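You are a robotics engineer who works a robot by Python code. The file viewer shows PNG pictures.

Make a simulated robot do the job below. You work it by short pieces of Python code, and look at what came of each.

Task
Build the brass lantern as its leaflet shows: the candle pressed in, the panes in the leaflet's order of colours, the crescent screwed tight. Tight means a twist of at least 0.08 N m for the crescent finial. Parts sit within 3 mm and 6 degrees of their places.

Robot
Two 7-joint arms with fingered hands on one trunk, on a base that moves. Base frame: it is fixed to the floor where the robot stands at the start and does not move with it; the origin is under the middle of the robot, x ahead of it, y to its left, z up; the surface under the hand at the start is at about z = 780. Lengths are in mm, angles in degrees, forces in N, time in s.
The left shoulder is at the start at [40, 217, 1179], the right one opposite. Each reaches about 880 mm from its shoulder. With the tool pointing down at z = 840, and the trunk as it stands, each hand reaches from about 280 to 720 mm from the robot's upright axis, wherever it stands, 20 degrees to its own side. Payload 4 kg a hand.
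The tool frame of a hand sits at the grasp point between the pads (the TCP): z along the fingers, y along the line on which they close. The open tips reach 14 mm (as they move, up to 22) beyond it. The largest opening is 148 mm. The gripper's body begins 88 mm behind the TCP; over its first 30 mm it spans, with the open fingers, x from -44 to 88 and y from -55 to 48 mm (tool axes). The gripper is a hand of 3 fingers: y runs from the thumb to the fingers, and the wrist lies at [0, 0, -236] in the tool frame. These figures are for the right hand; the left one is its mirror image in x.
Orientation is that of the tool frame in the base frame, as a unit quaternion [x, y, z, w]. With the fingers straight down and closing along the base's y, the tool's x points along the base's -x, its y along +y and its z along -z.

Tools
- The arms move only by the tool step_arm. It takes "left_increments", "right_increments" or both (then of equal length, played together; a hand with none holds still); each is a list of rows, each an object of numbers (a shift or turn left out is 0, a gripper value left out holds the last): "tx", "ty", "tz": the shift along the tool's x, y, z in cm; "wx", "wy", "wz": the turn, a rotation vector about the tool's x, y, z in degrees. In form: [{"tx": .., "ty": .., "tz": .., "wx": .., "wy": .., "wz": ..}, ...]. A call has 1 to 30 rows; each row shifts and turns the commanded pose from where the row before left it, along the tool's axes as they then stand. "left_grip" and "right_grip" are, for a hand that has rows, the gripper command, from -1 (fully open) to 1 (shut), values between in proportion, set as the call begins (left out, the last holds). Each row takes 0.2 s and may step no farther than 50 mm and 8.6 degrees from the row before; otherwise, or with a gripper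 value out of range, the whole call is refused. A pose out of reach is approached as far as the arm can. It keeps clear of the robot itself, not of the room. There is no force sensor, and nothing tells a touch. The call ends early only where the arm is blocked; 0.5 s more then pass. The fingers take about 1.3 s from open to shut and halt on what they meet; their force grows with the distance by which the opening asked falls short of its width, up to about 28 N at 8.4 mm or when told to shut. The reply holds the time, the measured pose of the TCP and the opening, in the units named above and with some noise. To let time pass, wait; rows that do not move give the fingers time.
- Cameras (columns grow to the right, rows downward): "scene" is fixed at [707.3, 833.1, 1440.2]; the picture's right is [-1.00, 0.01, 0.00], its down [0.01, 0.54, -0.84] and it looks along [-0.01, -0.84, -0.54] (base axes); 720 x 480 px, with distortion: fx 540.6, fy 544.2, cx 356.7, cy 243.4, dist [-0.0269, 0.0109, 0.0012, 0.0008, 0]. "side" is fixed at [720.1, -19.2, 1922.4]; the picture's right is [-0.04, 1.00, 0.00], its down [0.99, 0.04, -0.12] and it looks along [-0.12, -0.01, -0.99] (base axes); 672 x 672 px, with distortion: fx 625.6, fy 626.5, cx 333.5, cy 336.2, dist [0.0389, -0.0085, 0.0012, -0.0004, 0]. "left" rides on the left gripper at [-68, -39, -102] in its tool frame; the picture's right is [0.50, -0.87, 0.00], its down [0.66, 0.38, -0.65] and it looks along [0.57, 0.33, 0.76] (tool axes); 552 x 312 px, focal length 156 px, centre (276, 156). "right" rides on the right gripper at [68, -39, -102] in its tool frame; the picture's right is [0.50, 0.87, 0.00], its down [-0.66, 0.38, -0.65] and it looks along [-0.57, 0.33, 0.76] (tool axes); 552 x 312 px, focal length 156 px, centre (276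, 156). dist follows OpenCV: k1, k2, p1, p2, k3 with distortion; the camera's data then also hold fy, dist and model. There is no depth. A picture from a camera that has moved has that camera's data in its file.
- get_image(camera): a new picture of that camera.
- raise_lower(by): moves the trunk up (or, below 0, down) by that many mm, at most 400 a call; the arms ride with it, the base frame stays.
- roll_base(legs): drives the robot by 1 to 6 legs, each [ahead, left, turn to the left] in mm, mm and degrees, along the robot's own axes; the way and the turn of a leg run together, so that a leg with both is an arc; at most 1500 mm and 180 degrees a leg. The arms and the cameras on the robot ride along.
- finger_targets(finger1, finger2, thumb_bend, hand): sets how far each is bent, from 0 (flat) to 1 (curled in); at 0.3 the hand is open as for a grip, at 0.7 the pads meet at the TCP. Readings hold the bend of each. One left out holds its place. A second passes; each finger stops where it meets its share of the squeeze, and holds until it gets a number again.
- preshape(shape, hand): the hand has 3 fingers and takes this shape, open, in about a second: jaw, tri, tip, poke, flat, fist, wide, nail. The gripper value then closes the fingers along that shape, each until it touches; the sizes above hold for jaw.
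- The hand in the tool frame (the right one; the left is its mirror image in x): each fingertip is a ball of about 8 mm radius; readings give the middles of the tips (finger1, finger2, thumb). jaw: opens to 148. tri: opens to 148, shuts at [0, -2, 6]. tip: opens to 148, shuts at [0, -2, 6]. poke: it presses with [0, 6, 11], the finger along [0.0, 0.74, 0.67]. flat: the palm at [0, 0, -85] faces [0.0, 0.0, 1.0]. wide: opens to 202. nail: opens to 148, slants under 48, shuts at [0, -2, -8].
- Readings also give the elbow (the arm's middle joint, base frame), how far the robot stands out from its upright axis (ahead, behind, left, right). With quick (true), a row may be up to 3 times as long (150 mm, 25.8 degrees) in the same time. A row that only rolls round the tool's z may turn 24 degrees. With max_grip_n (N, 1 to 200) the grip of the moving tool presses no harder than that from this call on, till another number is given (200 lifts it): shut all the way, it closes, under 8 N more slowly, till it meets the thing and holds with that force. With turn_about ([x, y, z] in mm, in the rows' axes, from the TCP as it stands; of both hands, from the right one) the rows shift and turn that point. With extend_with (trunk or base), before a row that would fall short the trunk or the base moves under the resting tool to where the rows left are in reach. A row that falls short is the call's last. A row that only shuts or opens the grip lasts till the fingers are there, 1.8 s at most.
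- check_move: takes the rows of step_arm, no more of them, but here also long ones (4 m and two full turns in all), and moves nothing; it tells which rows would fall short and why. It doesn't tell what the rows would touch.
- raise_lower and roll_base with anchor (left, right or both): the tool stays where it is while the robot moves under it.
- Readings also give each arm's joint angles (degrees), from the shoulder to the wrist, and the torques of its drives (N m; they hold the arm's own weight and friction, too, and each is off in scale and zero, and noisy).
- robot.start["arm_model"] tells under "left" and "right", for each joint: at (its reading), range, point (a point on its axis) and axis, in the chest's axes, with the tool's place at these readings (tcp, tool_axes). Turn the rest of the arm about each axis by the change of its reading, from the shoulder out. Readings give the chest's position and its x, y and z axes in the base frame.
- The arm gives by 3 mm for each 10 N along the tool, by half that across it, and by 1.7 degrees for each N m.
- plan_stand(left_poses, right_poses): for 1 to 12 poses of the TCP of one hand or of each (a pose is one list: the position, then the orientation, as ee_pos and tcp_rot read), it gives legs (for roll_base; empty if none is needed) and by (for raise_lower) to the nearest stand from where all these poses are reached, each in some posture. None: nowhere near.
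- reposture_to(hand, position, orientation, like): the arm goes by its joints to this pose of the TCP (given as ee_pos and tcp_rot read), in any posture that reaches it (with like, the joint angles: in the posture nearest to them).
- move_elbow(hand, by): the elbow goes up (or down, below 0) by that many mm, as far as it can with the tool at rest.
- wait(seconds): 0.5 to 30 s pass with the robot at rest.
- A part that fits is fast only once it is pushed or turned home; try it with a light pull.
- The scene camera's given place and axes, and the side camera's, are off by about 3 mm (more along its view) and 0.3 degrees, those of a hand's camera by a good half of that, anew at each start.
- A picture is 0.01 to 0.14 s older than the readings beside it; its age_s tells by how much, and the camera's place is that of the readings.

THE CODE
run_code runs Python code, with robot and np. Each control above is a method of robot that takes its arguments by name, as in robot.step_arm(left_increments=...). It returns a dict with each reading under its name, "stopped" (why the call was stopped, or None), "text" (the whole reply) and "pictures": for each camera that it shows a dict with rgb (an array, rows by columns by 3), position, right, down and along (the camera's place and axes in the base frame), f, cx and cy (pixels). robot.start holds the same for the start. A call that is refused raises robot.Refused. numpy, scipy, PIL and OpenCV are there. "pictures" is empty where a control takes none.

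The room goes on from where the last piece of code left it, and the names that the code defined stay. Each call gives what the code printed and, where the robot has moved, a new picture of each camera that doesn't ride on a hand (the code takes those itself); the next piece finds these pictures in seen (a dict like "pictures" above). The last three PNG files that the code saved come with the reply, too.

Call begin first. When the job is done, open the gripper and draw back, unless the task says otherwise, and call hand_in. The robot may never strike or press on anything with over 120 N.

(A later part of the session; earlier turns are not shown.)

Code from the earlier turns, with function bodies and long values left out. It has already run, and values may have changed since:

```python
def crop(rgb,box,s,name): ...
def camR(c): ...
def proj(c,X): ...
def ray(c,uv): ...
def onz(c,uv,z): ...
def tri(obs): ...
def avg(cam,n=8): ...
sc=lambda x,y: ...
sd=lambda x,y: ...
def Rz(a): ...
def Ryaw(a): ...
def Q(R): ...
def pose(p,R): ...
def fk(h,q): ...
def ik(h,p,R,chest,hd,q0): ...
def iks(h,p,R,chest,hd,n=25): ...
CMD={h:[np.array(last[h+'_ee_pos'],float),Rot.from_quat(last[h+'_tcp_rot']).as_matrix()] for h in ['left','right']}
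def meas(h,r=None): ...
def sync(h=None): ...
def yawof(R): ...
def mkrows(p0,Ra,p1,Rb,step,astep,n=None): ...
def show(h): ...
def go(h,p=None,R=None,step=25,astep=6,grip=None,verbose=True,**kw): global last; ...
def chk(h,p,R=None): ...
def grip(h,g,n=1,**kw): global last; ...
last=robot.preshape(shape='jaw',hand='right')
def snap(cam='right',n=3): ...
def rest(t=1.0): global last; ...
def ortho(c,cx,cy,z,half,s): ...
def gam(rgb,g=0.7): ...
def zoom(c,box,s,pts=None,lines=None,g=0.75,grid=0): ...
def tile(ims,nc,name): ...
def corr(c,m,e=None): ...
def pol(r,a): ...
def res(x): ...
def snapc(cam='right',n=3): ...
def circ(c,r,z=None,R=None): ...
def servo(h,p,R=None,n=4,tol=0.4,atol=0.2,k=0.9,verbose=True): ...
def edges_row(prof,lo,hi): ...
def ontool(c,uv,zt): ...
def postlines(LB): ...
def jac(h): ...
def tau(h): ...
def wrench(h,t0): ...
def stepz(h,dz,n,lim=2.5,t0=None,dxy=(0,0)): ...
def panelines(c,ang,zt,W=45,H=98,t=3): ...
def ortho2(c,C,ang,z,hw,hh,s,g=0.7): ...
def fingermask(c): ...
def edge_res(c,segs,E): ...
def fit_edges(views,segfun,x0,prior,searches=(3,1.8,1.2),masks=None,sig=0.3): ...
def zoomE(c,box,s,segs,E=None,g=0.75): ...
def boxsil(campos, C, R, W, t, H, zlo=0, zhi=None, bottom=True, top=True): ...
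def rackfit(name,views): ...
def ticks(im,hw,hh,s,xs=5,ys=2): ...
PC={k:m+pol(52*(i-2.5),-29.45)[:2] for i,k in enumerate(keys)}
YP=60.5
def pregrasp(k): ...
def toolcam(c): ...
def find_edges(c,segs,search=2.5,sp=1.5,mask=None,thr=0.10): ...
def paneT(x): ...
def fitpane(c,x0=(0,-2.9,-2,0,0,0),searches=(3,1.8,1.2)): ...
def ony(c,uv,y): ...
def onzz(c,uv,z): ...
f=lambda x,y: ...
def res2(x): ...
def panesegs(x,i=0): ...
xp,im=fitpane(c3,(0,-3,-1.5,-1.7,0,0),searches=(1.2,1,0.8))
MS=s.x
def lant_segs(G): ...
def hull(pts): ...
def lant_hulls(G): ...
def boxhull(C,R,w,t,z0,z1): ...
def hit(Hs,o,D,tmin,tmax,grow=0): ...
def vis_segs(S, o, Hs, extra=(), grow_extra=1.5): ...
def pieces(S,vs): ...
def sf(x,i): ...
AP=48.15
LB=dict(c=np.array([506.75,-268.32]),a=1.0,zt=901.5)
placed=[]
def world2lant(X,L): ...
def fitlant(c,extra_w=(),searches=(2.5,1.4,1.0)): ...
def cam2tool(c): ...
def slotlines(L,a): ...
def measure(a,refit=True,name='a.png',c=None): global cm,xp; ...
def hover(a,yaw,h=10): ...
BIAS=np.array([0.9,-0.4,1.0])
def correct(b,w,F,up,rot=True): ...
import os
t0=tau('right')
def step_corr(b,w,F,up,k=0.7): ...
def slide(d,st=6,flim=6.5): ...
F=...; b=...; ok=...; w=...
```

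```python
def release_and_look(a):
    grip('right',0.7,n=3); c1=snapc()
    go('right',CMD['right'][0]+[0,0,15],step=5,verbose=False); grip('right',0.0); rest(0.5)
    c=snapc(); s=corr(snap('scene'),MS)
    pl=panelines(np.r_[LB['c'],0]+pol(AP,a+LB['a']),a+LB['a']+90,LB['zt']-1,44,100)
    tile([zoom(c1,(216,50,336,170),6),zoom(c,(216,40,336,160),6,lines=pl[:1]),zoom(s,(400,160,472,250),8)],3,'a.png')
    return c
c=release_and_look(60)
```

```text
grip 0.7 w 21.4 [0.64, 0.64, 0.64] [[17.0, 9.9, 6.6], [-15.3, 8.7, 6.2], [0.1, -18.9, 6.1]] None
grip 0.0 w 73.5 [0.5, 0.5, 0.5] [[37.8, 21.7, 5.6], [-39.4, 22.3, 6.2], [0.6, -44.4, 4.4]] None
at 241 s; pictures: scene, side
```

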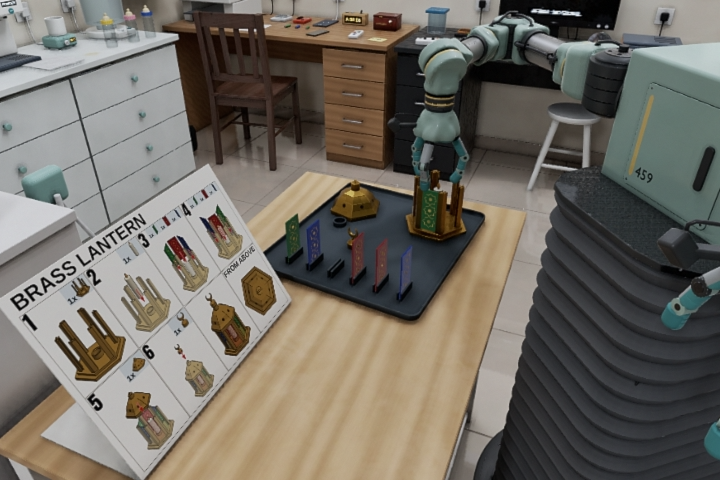

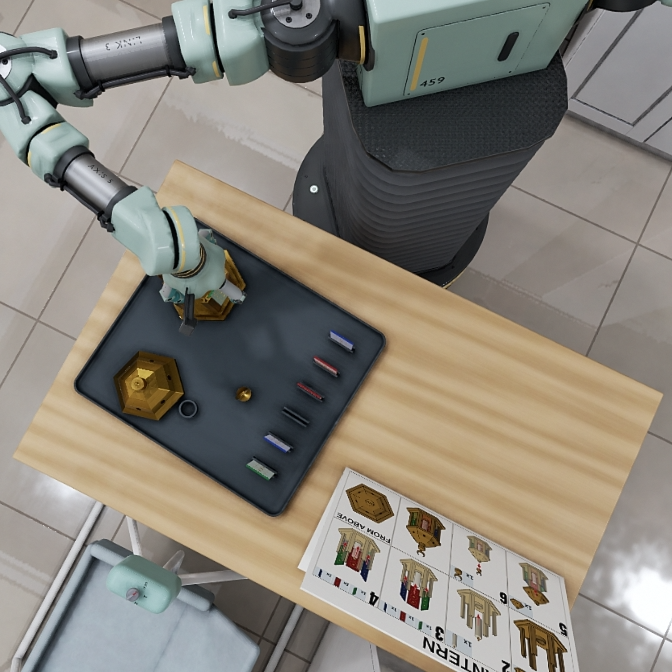

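View /workdir/runs/start0/a.png

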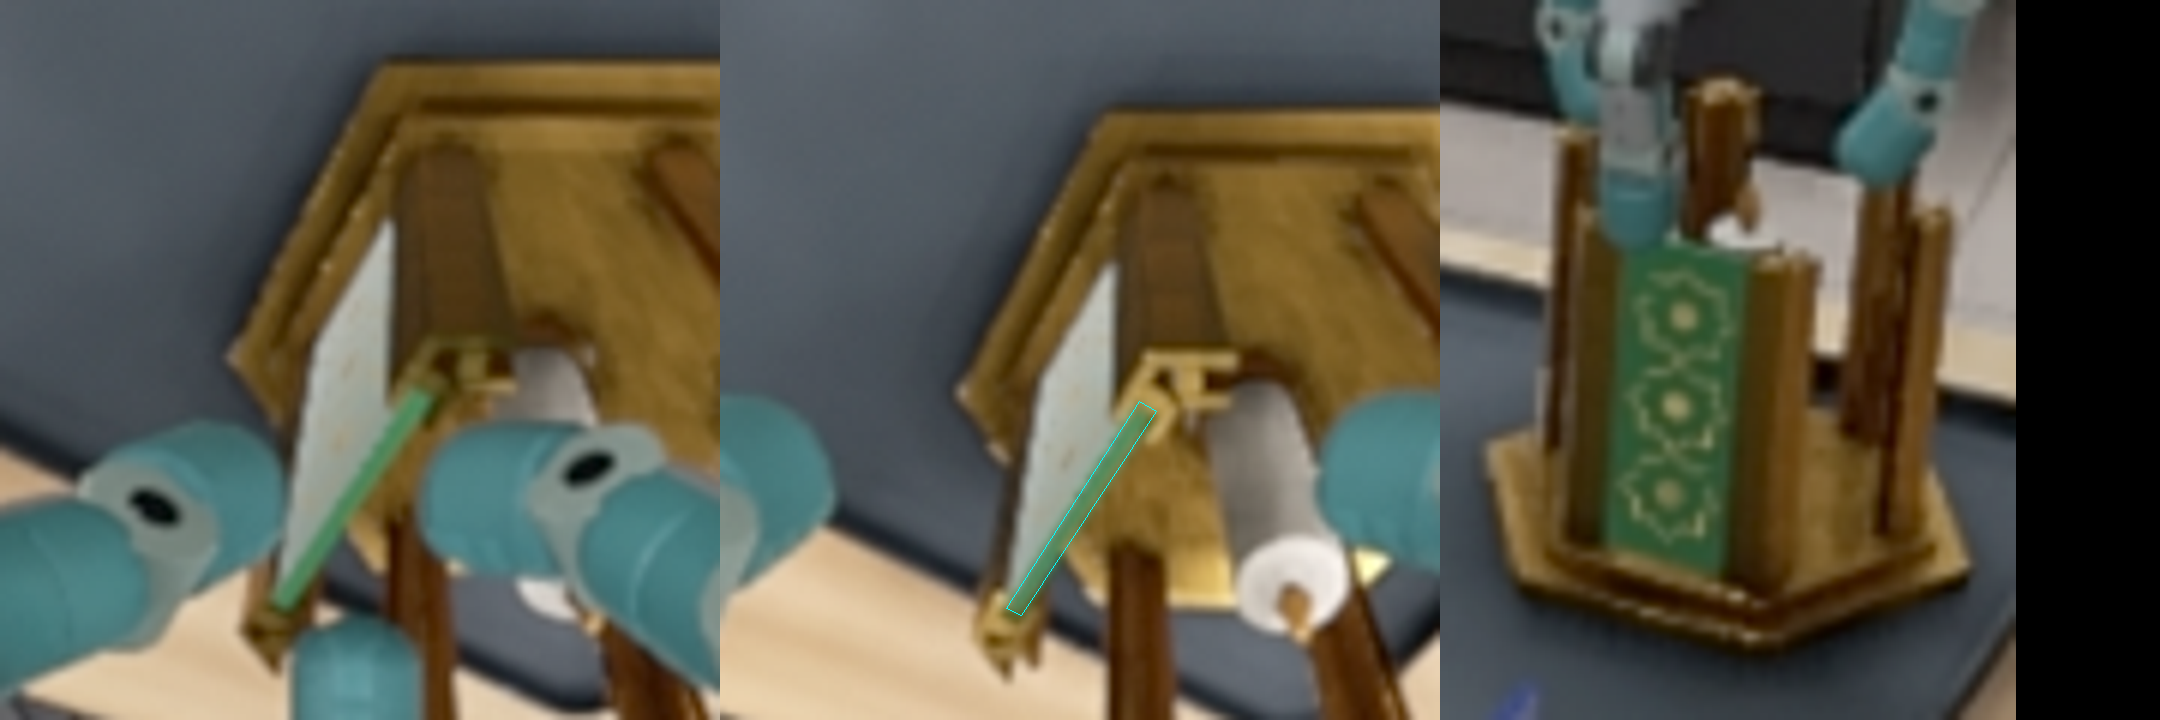

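```python
placed.append(60)
def pregrasp(k):
    tgt=np.r_[PC[k],0]+pol(3.0,YP+90)-BIAS*[0.5,0.5,1]
    go('right',[CMD['right'][0][0],CMD['right'][0][1],960],verbose=False)
    go('right',tgt+[0,0,960],Ryaw(YP),astep=8,grip=0.6,verbose=False)
    go('right',tgt+[0,0,912],step=15,verbose=False); rest(0.5)
    c=snapc(); 
    # check that the pane is where it is expected
    ct=c; C=np.r_[PC[k],885]; R=Ryaw(YP)
    def sf(x,i):
        P=lambda a,b,z:C+x+R@np.array([a,b,z])
        return [(P(20,1.5,0),P(-20,1.5,0)),(P(22,1.5,3),P(22,1.5,70)),(P(-22,-1.5,3),P(-22,-1.5,70)),(P(22,-1.5,0),P(22,1.5,0))]
    x,Es,r,n=fit_edges([c],sf,[0,0,0],[2,2,0.5],searches=(2,1.2),masks=[fingermask(c)]); print('rack offset',x,r,n)
    if np.abs(x).max()>2.5 or n<30 or r>0.35:
        zoomE(c,(216,50,336,200),6,sf(x,0),Es[0]).save('a.png'); raise RuntimeError('pane not as expected')
    go('right',tgt+[0,0,881.5],step=5); rest(0.7)
    return snapc()
def bestfit(c,z0=-2.5):
    best=None; ct=toolcam(c)
    for rx in (-4,-3,-2,-1,0,1,2,3):
        x,Es,r,n=fit_edges([ct],panesegs,(0,-3,z0,rx,0,0),[1.5,0.6,1.5,3,2,1.5],searches=(1.3,1.0))
        sc_=(np.abs(edge_res(ct,panesegs(x),Es[0]))<0.25).sum()
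        if best is None or sc_>best[0]: best=(sc_,x)
    print('inliers',best[0]); return best[1]
def pick(k):
    global xp
    c0=pregrasp(k)
    grip('right',0.8,n=2); grip('right',1.0,max_grip_n=7); grip('right',1.0,max_grip_n=16); rest(0.5)
    go('right',CMD['right'][0]+[0,0,24],step=4,verbose=False); go('right',CMD['right'][0]+[0,0,40],step=10,verbose=False); rest(1.0)
    c=snapc(); xp,im=fitpane(c,bestfit(c),searches=(1,0.8))
    tile([zoom(c0,(236,60,316,190),6,lines=panelines(PC[k],YP,885,44,100)),im],2,'a.png')
pick('r1')
```

```text
rack offset [-0.35  0.49 -1.11] 0.07071008841585336 58
right p [690.7 -62.  881.5] err [-0.94  0.51  1.  ] rerr [-0.16  0.04  0.01] yaw 60.5 w 29.9 q [76.5, 54.9, -82.4, 104.1, -132.7, 107.3, 59.0] stop None
grip 0.8 w 13.2 [0.71, 0.7, 0.67] [[6.7, 3.7, 3.5], [-7.7, 5.2, 3.3], [-0.4, -11.8, 4.0]] None
grip 1.0 w 11.2 [0.71, 0.71, 0.67] [[7.0, 3.2, 3.8], [-7.4, 5.3, 2.9], [0.4, -11.3, 4.5]] None
grip 1.0 w 10.3 [0.71, 0.71, 0.67] [[6.7, 4.1, 2.5], [-5.3, 3.6, 2.7], [0.2, -9.8, 3.3]] None
inliers 70
pane [-0.27 -3.98 -1.49 -0.46  0.98 -1.94] bottom [ 1.37 -3.25 98.49] res 0.09 81
at 257 s; pictures: scene, side, a.png
```

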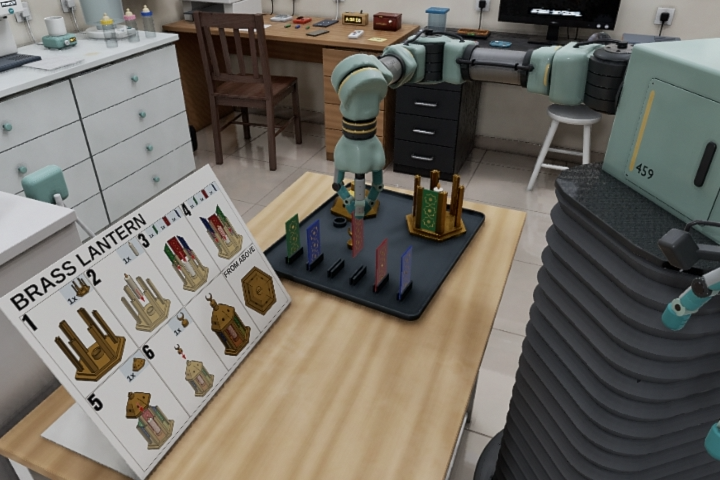

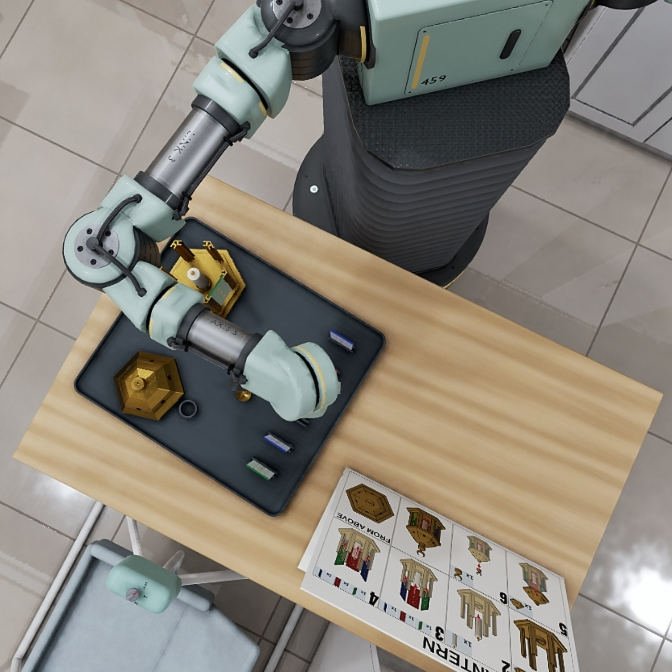

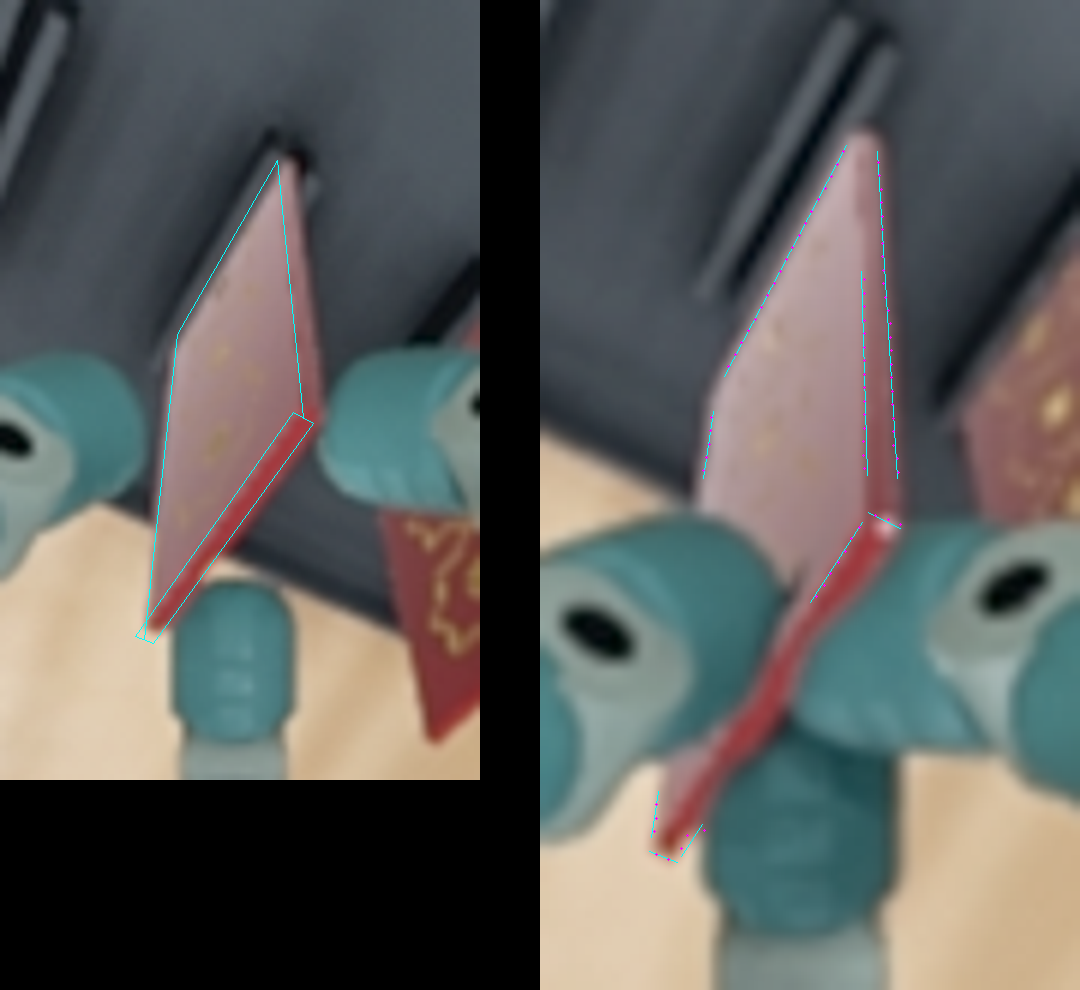

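```python
def approach(a,yaw):
    global b,w,F,t0
    p,Rh=hover(a,yaw,10)
    q=CMD['right'][0].copy(); q[2]=1030; go('right',q,verbose=False)
    y0=yawof(CMD['right'][1]); 
    go('right',(p+[0,0,22]+q)/2,Ryaw((YP+yaw)/2),verbose=False)
    go('right',p+[0,0,22],Rh,verbose=False)
    go('right',p,step=6); rest(1)
    b,w,F=measure(a)
    correct(b,w*[1,1,1],F,5.0,rot=np.abs(w).max()>0.5); b,w,F=measure(a); t0=tau('right')
    step_corr(b,w,F,3.0,k=0.6); b,w,F=measure(a)
    step_corr(b,w,F,1.5,k=0.5); b,w,F=measure(a)
    for i in range(3):
        if np.abs(b[:2]).max()<0.4: break
        step_corr(b,w,F,max(b[2]-0.5,0.8),k=0.45); b,w,F=measure(a)
approach(0,91.0)
```

```text
right p [ 550.6 -267.5 1011.2] err [ 0.62 -0.16  2.23] rerr [-0.26  0.2   0.14] yaw 89.2 w 9.1 q [101.4, 95.5, -86.7, 124.8, -127.5, 127.4, 0.6] stop None
pane [-0.58 -3.95 -1.37 -0.16  1.06 -1.86] bottom [ 1.17 -3.72 98.62] res 0.11 81
lant [-0.91 -0.23 -1.09  0.   -0.03  0.23] res 0.22 131 | bottom (out,tan,up) [ 0.41 -0.79 11.6 ] rot [-0.4  -0.06 -0.13]
pane [-0.64 -3.92 -1.35 -0.16  1.11 -1.89] bottom [ 1.2  -3.68 98.64] res 0.10 80
lant [-0.45  0.95 -0.54  0.   -0.   -0.08] res 0.16 141 | bottom (out,tan,up) [-0.34  0.36  4.93] rot [-0.4  -0.06  0.2 ]
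  F [ 0.61  0.51 -1.2 ]
pane [-0.66 -3.94 -1.38 -0.16  1.15 -1.84] bottom [ 1.25 -3.7  98.6 ] res 0.09 82
lant [ 0.27  0.22  0.05 -0.03  0.01 -0.39] res 0.21 142 | bottom (out,tan,up) [0.04 0.13 2.51] rot [-0.47  0.1   0.3 ]
  F [-0.26  0.09 -0.09]
pane [-0.65 -3.95 -1.38 -0.16  1.16 -1.83] bottom [ 1.27 -3.72 98.6 ] res 0.09 83
lant [ 0.15  0.18 -0.05 -0.04  0.05 -0.26] res 0.16 142 | bottom (out,tan,up) [ 0.27 -0.15  2.23] rot [-0.47  0.06  0.16]
at 269 s; pictures: scene, side, a.png
```

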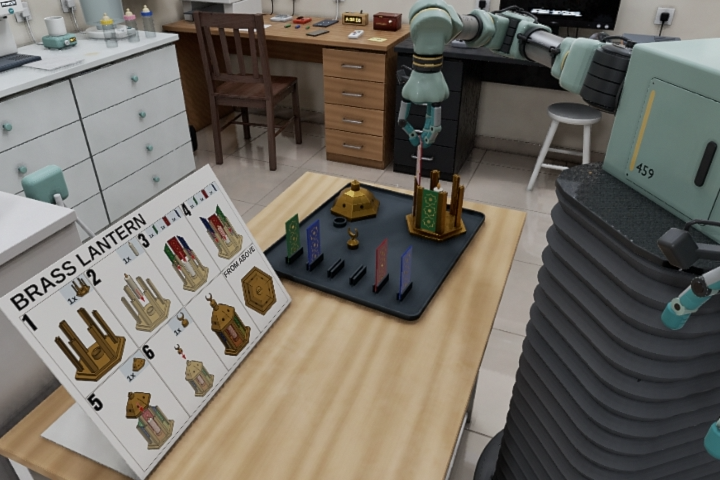

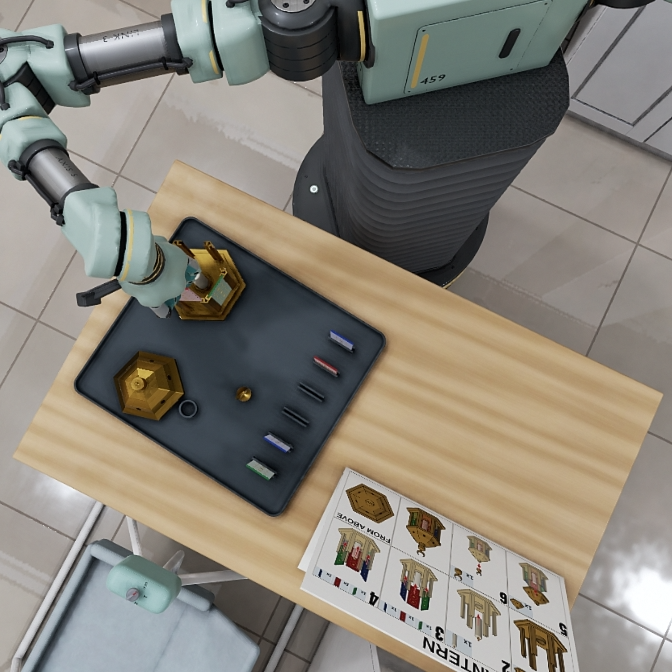

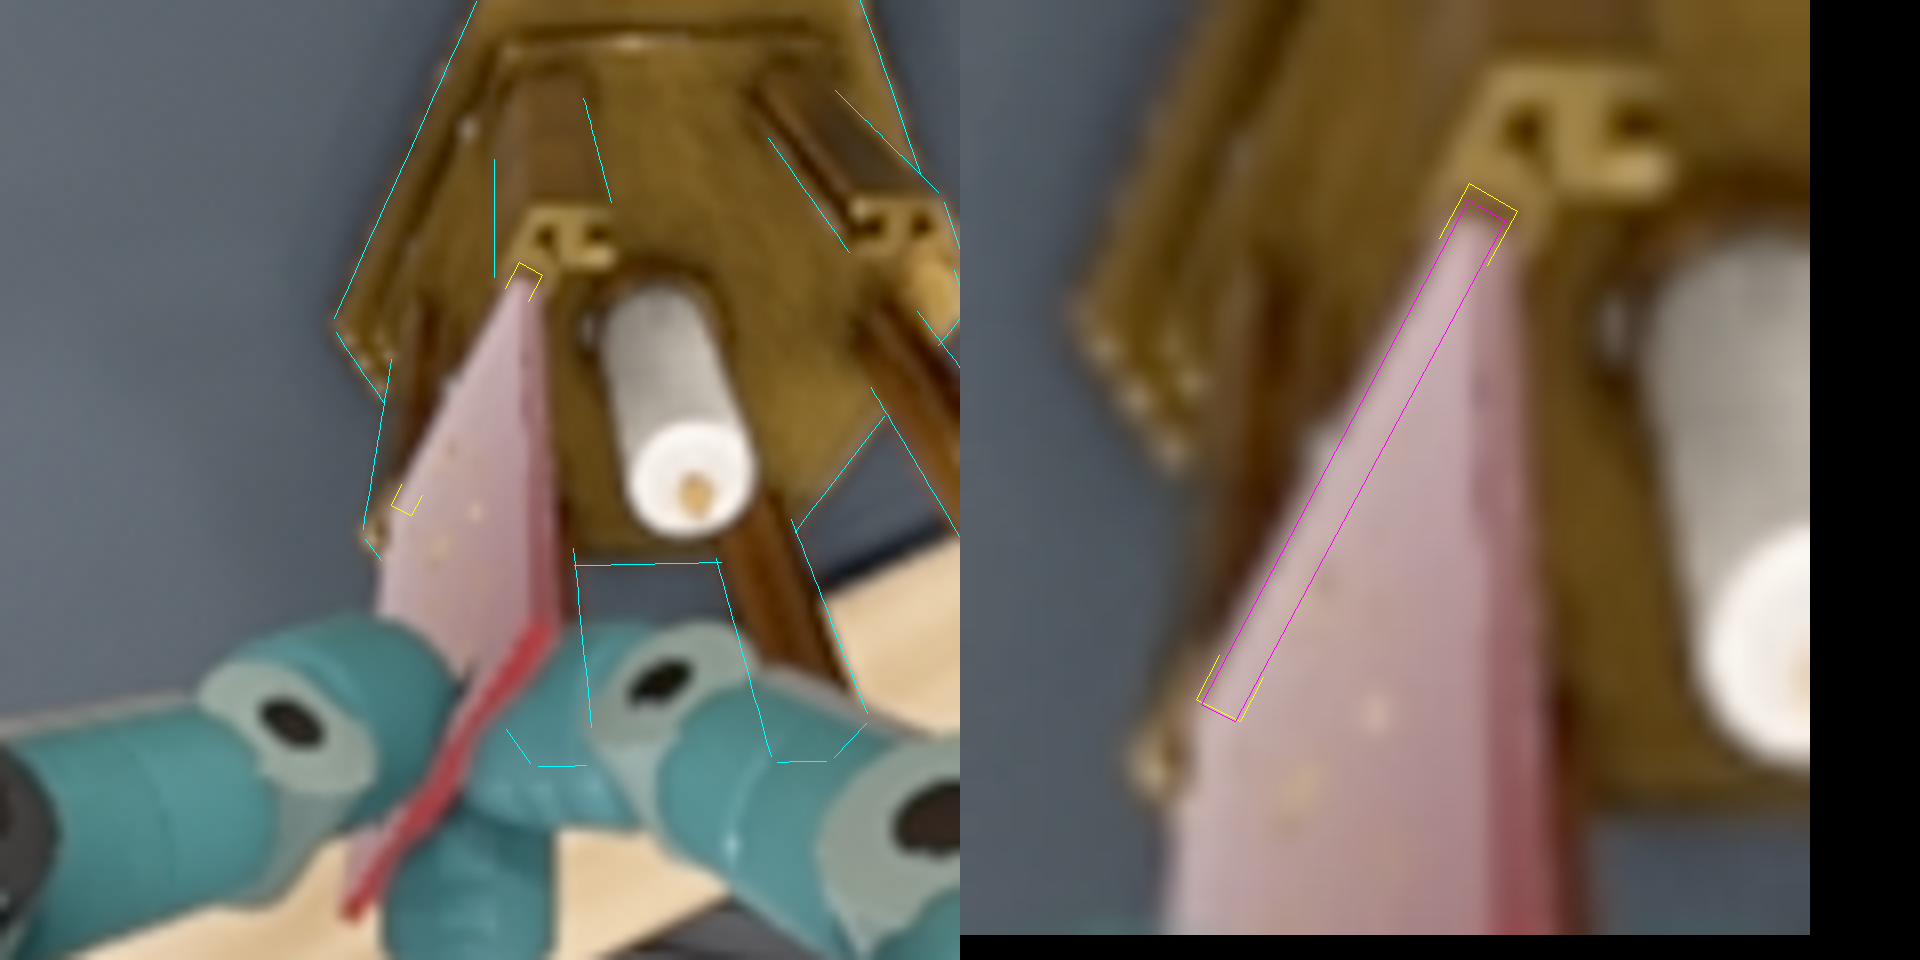

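```python
def enter(a):
    global b,w,F
    z0=xp[2]
    for i in range(5):
        cz=CMD['right'][0][2]; bz=b[2]
        step_corr(b,w,F,b[2]-1.7,k=0.35 if b[2]>-1.5 else 0.15); Fz=wrench('right',t0)[2]; b,w,F=measure(a)
        if Fz>4 or xp[2]<z0-1.0: print('contact?'); return False
        if b[2]<-4: return True
    return False
def finish(a):
    global b,w,F
    d0=-b[2]
    ok=slide(8,4) and slide(72-d0); rest(0.5)
    if not ok: measure(a); return False
    b,w,F=measure(a,refit=False); show('right')
    if b[2]>-76 or b[2]<-84: print('unexpected depth'); return False
    release_and_look(a); placed.append(a); return True
def release_and_look(a):
    grip('right',0.7,n=3)
    go('right',CMD['right'][0]+[0,0,15],step=5,verbose=False); grip('right',0.0); rest(0.5)
    c=snapc(); s=corr(snap('scene'),MS)
    pl=panelines(np.r_[LB['c'],0]+pol(AP,a+LB['a']),a+LB['a']+90,LB['zt']-1,44,100)
    tile([zoom(c,(216,40,336,160),6,lines=pl[:1]),zoom(s,(400,160,472,250),8)],2,'a.png')
    return c
if enter(0): print(finish(0))
```

```text
F [ 0.68  0.79 -1.31]
pane [-0.73 -3.92 -1.35 -0.14  1.23 -1.83] bottom [ 1.31 -3.71 98.63] res 0.08 83
lant [ 0.08  0.62  0.35 -0.03 -0.02 -0.29] res 0.18 143 | bottom (out,tan,up) [-0.59 -0.32  0.46] rot [-0.54 -0.07  0.17]
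  F [ 1.66 -0.12 -1.22]
pane [-0.65 -3.94 -1.39 -0.15  1.23 -1.87] bottom [ 1.39 -3.72 98.59] res 0.09 82
lant [ 0.15  1.35  0.53  0.04 -0.03 -0.08] res 0.17 144 | bottom (out,tan,up) [-0.27  0.18 -1.3 ] rot [-0.53 -0.06  0.14]
  F [0.96 0.45 0.36]
pane [-0.68 -3.92 -1.36 -0.15  1.19 -1.86] bottom [ 1.29 -3.7  98.62] res 0.10 82
lant [-0.53  1.74 -0.05  0.1  -0.07 -0.05] res 0.14 146 | bottom (out,tan,up) [-0.16 -0.08 -3.28] rot [-0.44 -0.04  0.09]
  F [ 1.6  -0.61 -0.56]
pane [-0.73 -3.92 -1.29 -0.16  1.19 -1.77] bottom [ 1.24 -3.69 98.69] res 0.10 82
lant [-0.44  1.67 -0.57  0.05 -0.04 -0.16] res 0.14 146 | bottom (out,tan,up) [ 0.13 -0.2  -4.6 ] rot [-0.47  0.07  0.07]
[[2.9, -0.4, 0.6], [3.0, -0.3, 1.4]]
[[3.2, 0.1, 0.6], [3.7, 0.3, 0.1], [3.9, 0.3, 0.6], [3.7, 0.7, 1.1], [4.2, 0.9, 0.4], [5.0, 1.5, -0.1], [3.7, 0.5, -0.3], [5.1, 1.2, -0.4], [6.4, -1.2, -0.7], [5.4, 0.8, -0.3], [6.2, -1.8, -0.2], [6.8, -0.0, 0.1]]
lant [-0.59  1.47  0.95 -0.01 -0.02 -0.15] res 0.13 269 | bottom (out,tan,up) [  0.49   0.25 -80.18] rot [-0.53  0.03  0.09]
right p [ 551.4 -266.3  919.7] err [1.43 0.42 2.46] rerr [-0.26  0.2   0.14] yaw 89.2 w 9.2 q [92.9, 96.4, -98.1, 126.0, -125.1, 102.9, 13.5] stop None
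grip 0.7 w 21.5 [0.64, 0.64, 0.64] [[16.1, 8.8, 5.9], [-15.6, 9.5, 6.3], [-0.2, -19.3, 5.9]] None
grip 0.0 w 72.7 [0.5, 0.5, 0.5] [[39.6, 22.2, 6.3], [-38.4, 22.0, 5.7], [-0.1, -45.1, 5.8]] None
True
at 289 s; pictures: scene, side, a.png
```

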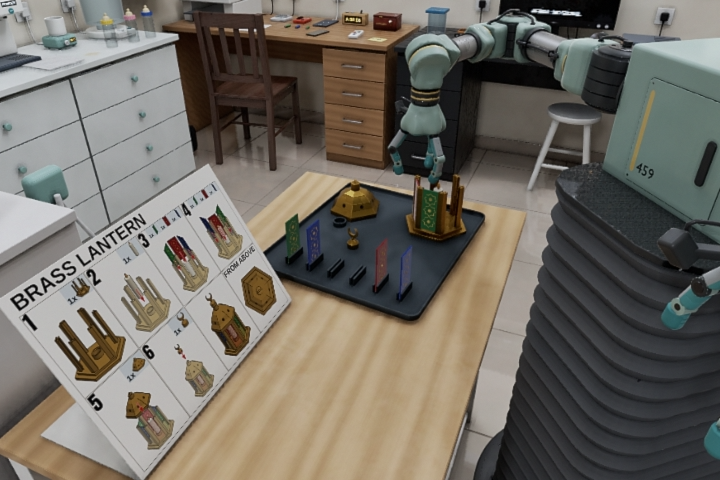

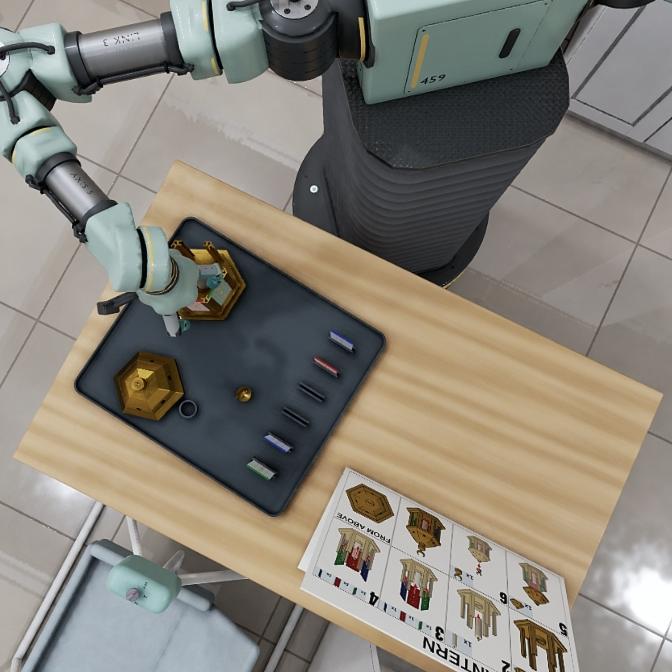

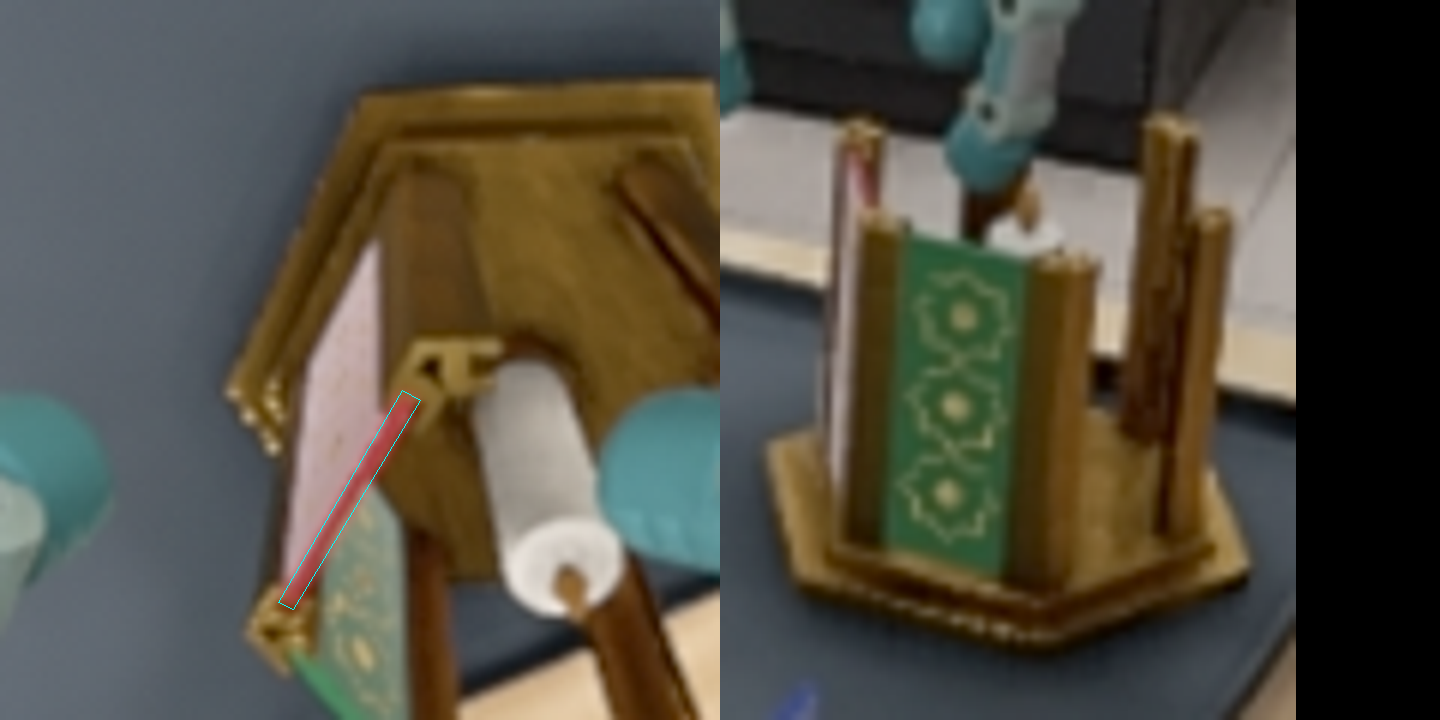

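```python
LB['c']=np.array([506.4,-267.6])
pick('b1'); os.replace('a.png','b.png')
assert abs(xp[3])<4 and abs(xp[5])<4 and -5<xp[2]<1
approach(-60,31.0)
```

```text
rack offset [-0.77  0.82 -0.22] 0.05924138262549397 60
right p [ 782.7 -111.6  882.4] err [0.5  2.05 1.9 ] rerr [-0.07  0.35  0.27] yaw 60.8 w 29.3 q [84.0, 50.9, -91.4, 78.3, -123.5, 100.5, 41.0] stop None
grip 0.8 w 14.4 [0.71, 0.71, 0.67] [[7.1, 3.8, 2.5], [-7.2, 4.7, 2.4], [0.3, -11.4, 4.4]] None
grip 1.0 w 10.6 [0.71, 0.71, 0.67] [[7.1, 3.8, 2.5], [-7.2, 4.7, 2.4], [-0.1, -10.7, 5.6]] None
grip 1.0 w 10.0 [0.71, 0.71, 0.68] [[6.6, 4.2, 3.3], [-6.6, 4.2, 3.1], [-0.2, -10.5, 3.5]] None
inliers 68
pane [ 2.14 -3.12 -2.06 -1.72 -0.72 -0.01] bottom [ 0.94 -0.26 97.89] res 0.08 78
right p [ 530.4 -302.2 1010.7] err [-0.11  2.4   2.38] rerr [-0.07  0.34  0.44] yaw 31.4 w 10.0 q [109.1, 100.0, -91.2, 125.0, -135.9, 137.2, 47.5] stop None
pane [ 2.17 -3.42 -2.94 -2.01 -0.49 -0.14] bottom [ 1.36 -0.09 97.  ] res 0.12 78
lant [ 0.28 -0.57 -0.49  0.   -0.07  0.11] res 0.18 115 | bottom (out,tan,up) [-2.43  0.22 11.4 ] rot [-0.66  0.4   0.29]
pane [ 2.17 -3.49 -3.05 -2.07 -0.38 -0.35] bottom [ 1.55 -0.06 96.89] res 0.12 79
lant [ 0.51 -0.62  0.18  0.03 -0.12 -0.16] res 0.14 121 | bottom (out,tan,up) [ 0.28 -0.38  5.54] rot [-0.09  0.06  0.19]
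  F [ 0.82  0.44 -0.38]
pane [ 2.17 -3.45 -2.86 -2.07 -0.44 -0.35] bottom [ 1.44 -0.01 97.08] res 0.12 78
lant [-0.14  0.38  0.27 -0.03  0.03  0.13] res 0.23 125 | bottom (out,tan,up) [-0.32  0.57  3.38] rot [ 0.06 -0.    0.04]
  F [ 0.43 -0.4   0.77]
pane [ 2.19 -3.47 -2.95 -2.07 -0.41 -0.35] bottom [ 1.52 -0.04 96.98] res 0.12 79
lant [ 0.08 -0.24  0.65  0.02 -0.17 -0.08] res 0.14 125 | bottom (out,tan,up) [0.36 0.11 1.62] rot [-0.13  0.14  0.16]
at 317 s; pictures: scene, side, b.png, a.png
```

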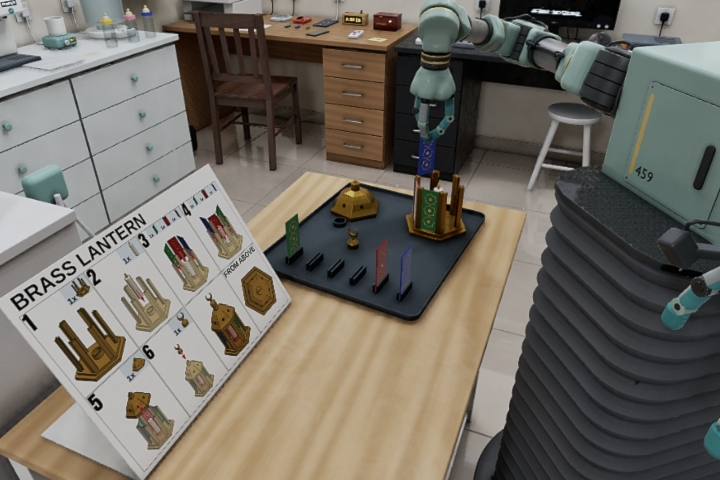

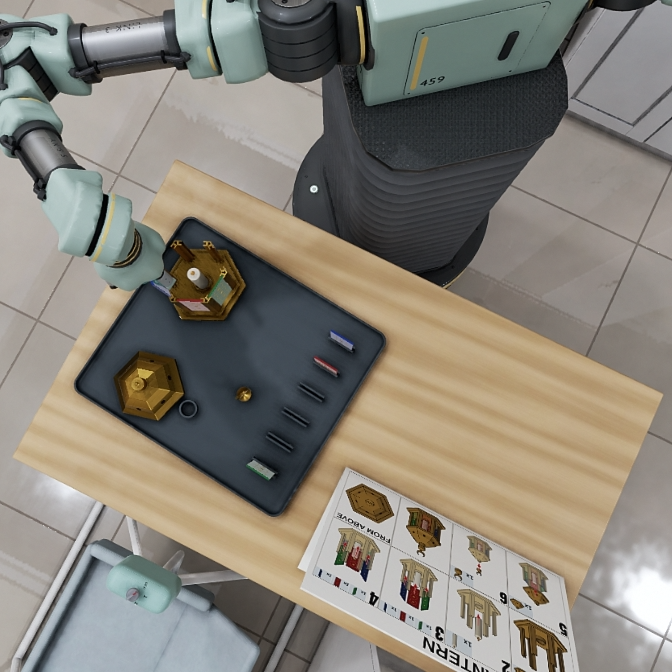

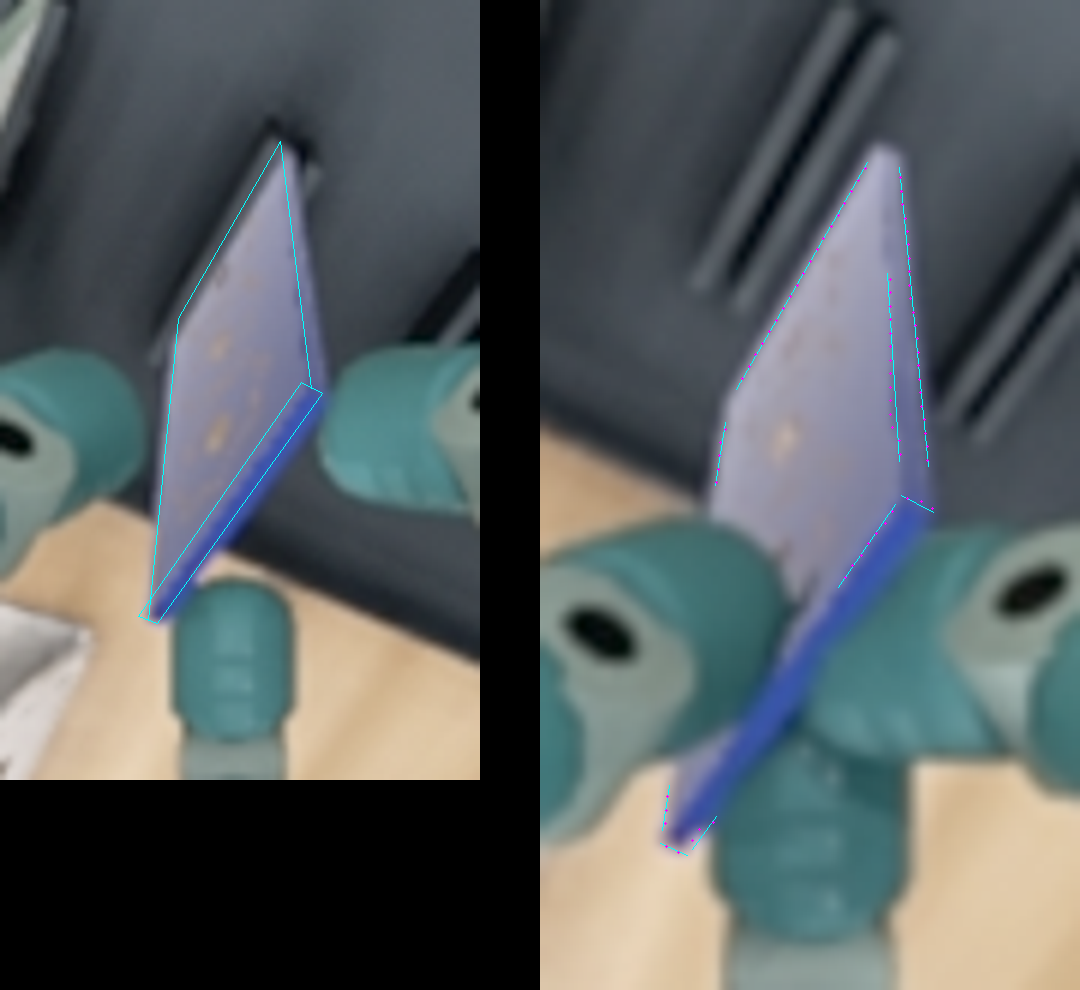

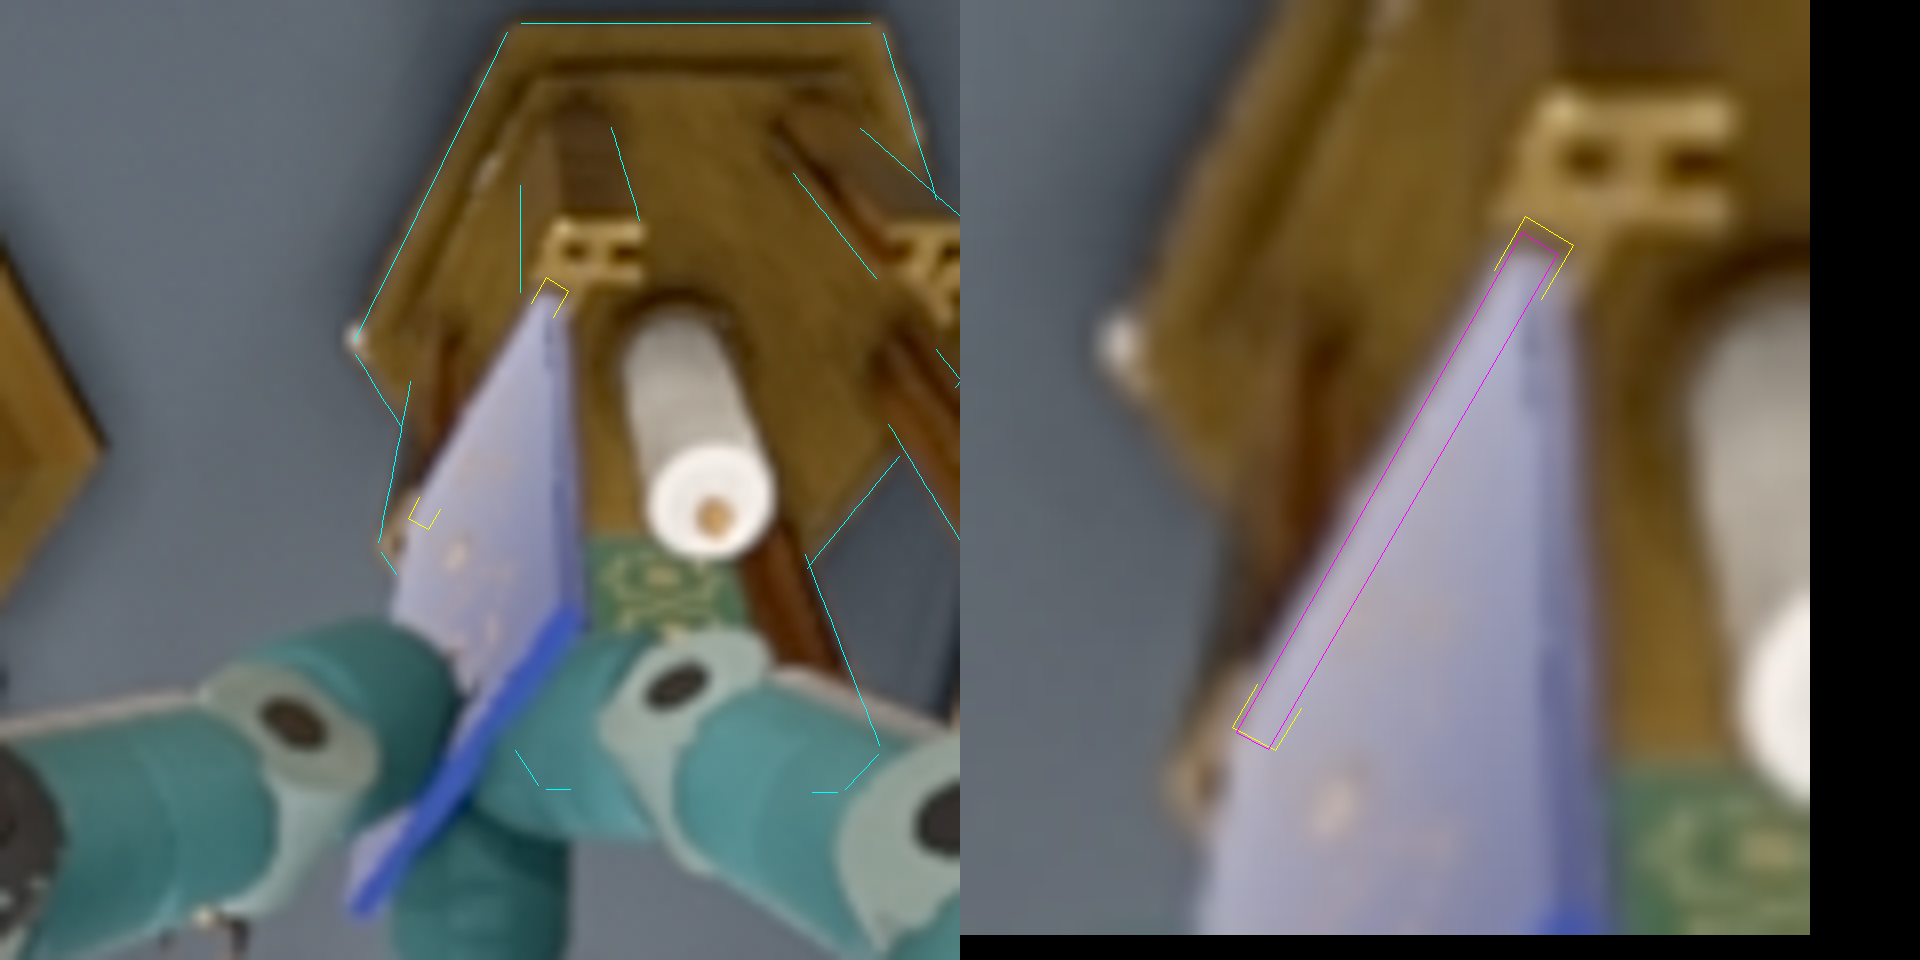

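```python
if enter(-60): print(finish(-60))
```

```text
F [-2.11  0.44  0.51]
pane [ 2.17 -3.45 -2.86 -2.07 -0.44 -0.35] bottom [ 1.46 -0.02 97.07] res 0.10 78
lant [ 0.58  0.01 -0.67  0.02  0.01  0.02] res 0.05 126 | bottom (out,tan,up) [ 0.49  0.04 -0.32] rot [0.08 0.04 0.12]
  F [0.69 0.81 0.84]
pane [ 2.27 -3.48 -2.98 -2.19 -0.5  -0.4 ] bottom [ 1.45  0.16 96.95] res 0.12 78
lant [-0.13 -0.6  -0.26  0.02 -0.29 -0.06] res 0.17 126 | bottom (out,tan,up) [ 0.77 -0.21 -2.2 ] rot [-0.25  0.32  0.17]
  F [-0.61  0.44  0.49]
pane [ 2.26 -3.53 -3.11 -2.08 -0.49 -0.31] bottom [ 1.45 -0.07 96.82] res 0.11 78
lant [ 0.69 -0.09 -0.03  0.03 -0.11  0.05] res 0.24 128 | bottom (out,tan,up) [-0.03 -0.6  -3.84] rot [-0.13  0.1   0.  ]
  F [-0.09  0.34  0.49]
pane [ 2.36 -3.58 -3.23 -2.1  -0.54 -0.34] bottom [ 1.47 -0.09 96.7 ] res 0.13 79
lant [-0.3  -0.97  1.33  0.02 -0.01 -0.18] res 0.16 130 | bottom (out,tan,up) [-0.68  0.08 -5.72] rot [0.1  0.11 0.22]
[[0.3, -0.6, 1.2], [0.3, -0.5, 1.3]]
[[1.6, 0.3, 1.7], [-0.9, -2.3, -1.1], [-1.2, -2.5, 0.7], [-2.1, -2.5, -1.2], [-0.3, -2.9, 0.9], [-2.1, -1.1, 0.9], [-1.1, -3.1, -0.4], [-0.1, -2.9, 1.2], [-1.8, -3.9, 1.2], [-1.3, -3.0, 1.4], [-0.2, -3.3, 0.8], [-0.2, -3.4, 0.7]]
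lant [ 0.1  -0.75  0.54 -0.32 -0.04 -0.07] res 0.12 225 | bottom (out,tan,up) [  0.56   0.05 -80.55] rot [0.29 0.24 0.13]
right p [ 530.4 -304.6  916.9] err [0.28 1.83 0.49] rerr [-0.11  0.38  0.16] yaw 30.9 w 9.9 q [112.8, 103.5, -113.8, 126.5, -134.2, 112.8, 61.3] stop None
grip 0.7 w 21.8 [0.65, 0.64, 0.64] [[16.3, 8.8, 5.4], [-15.8, 9.4, 6.2], [-0.3, -19.0, 6.6]] None
grip 0.0 w 73.4 [0.5, 0.5, 0.5] [[39.5, 21.6, 5.9], [-38.0, 22.0, 5.4], [0.7, -45.1, 6.2]] None
True
at 338 s; pictures: scene, side, a.png
```

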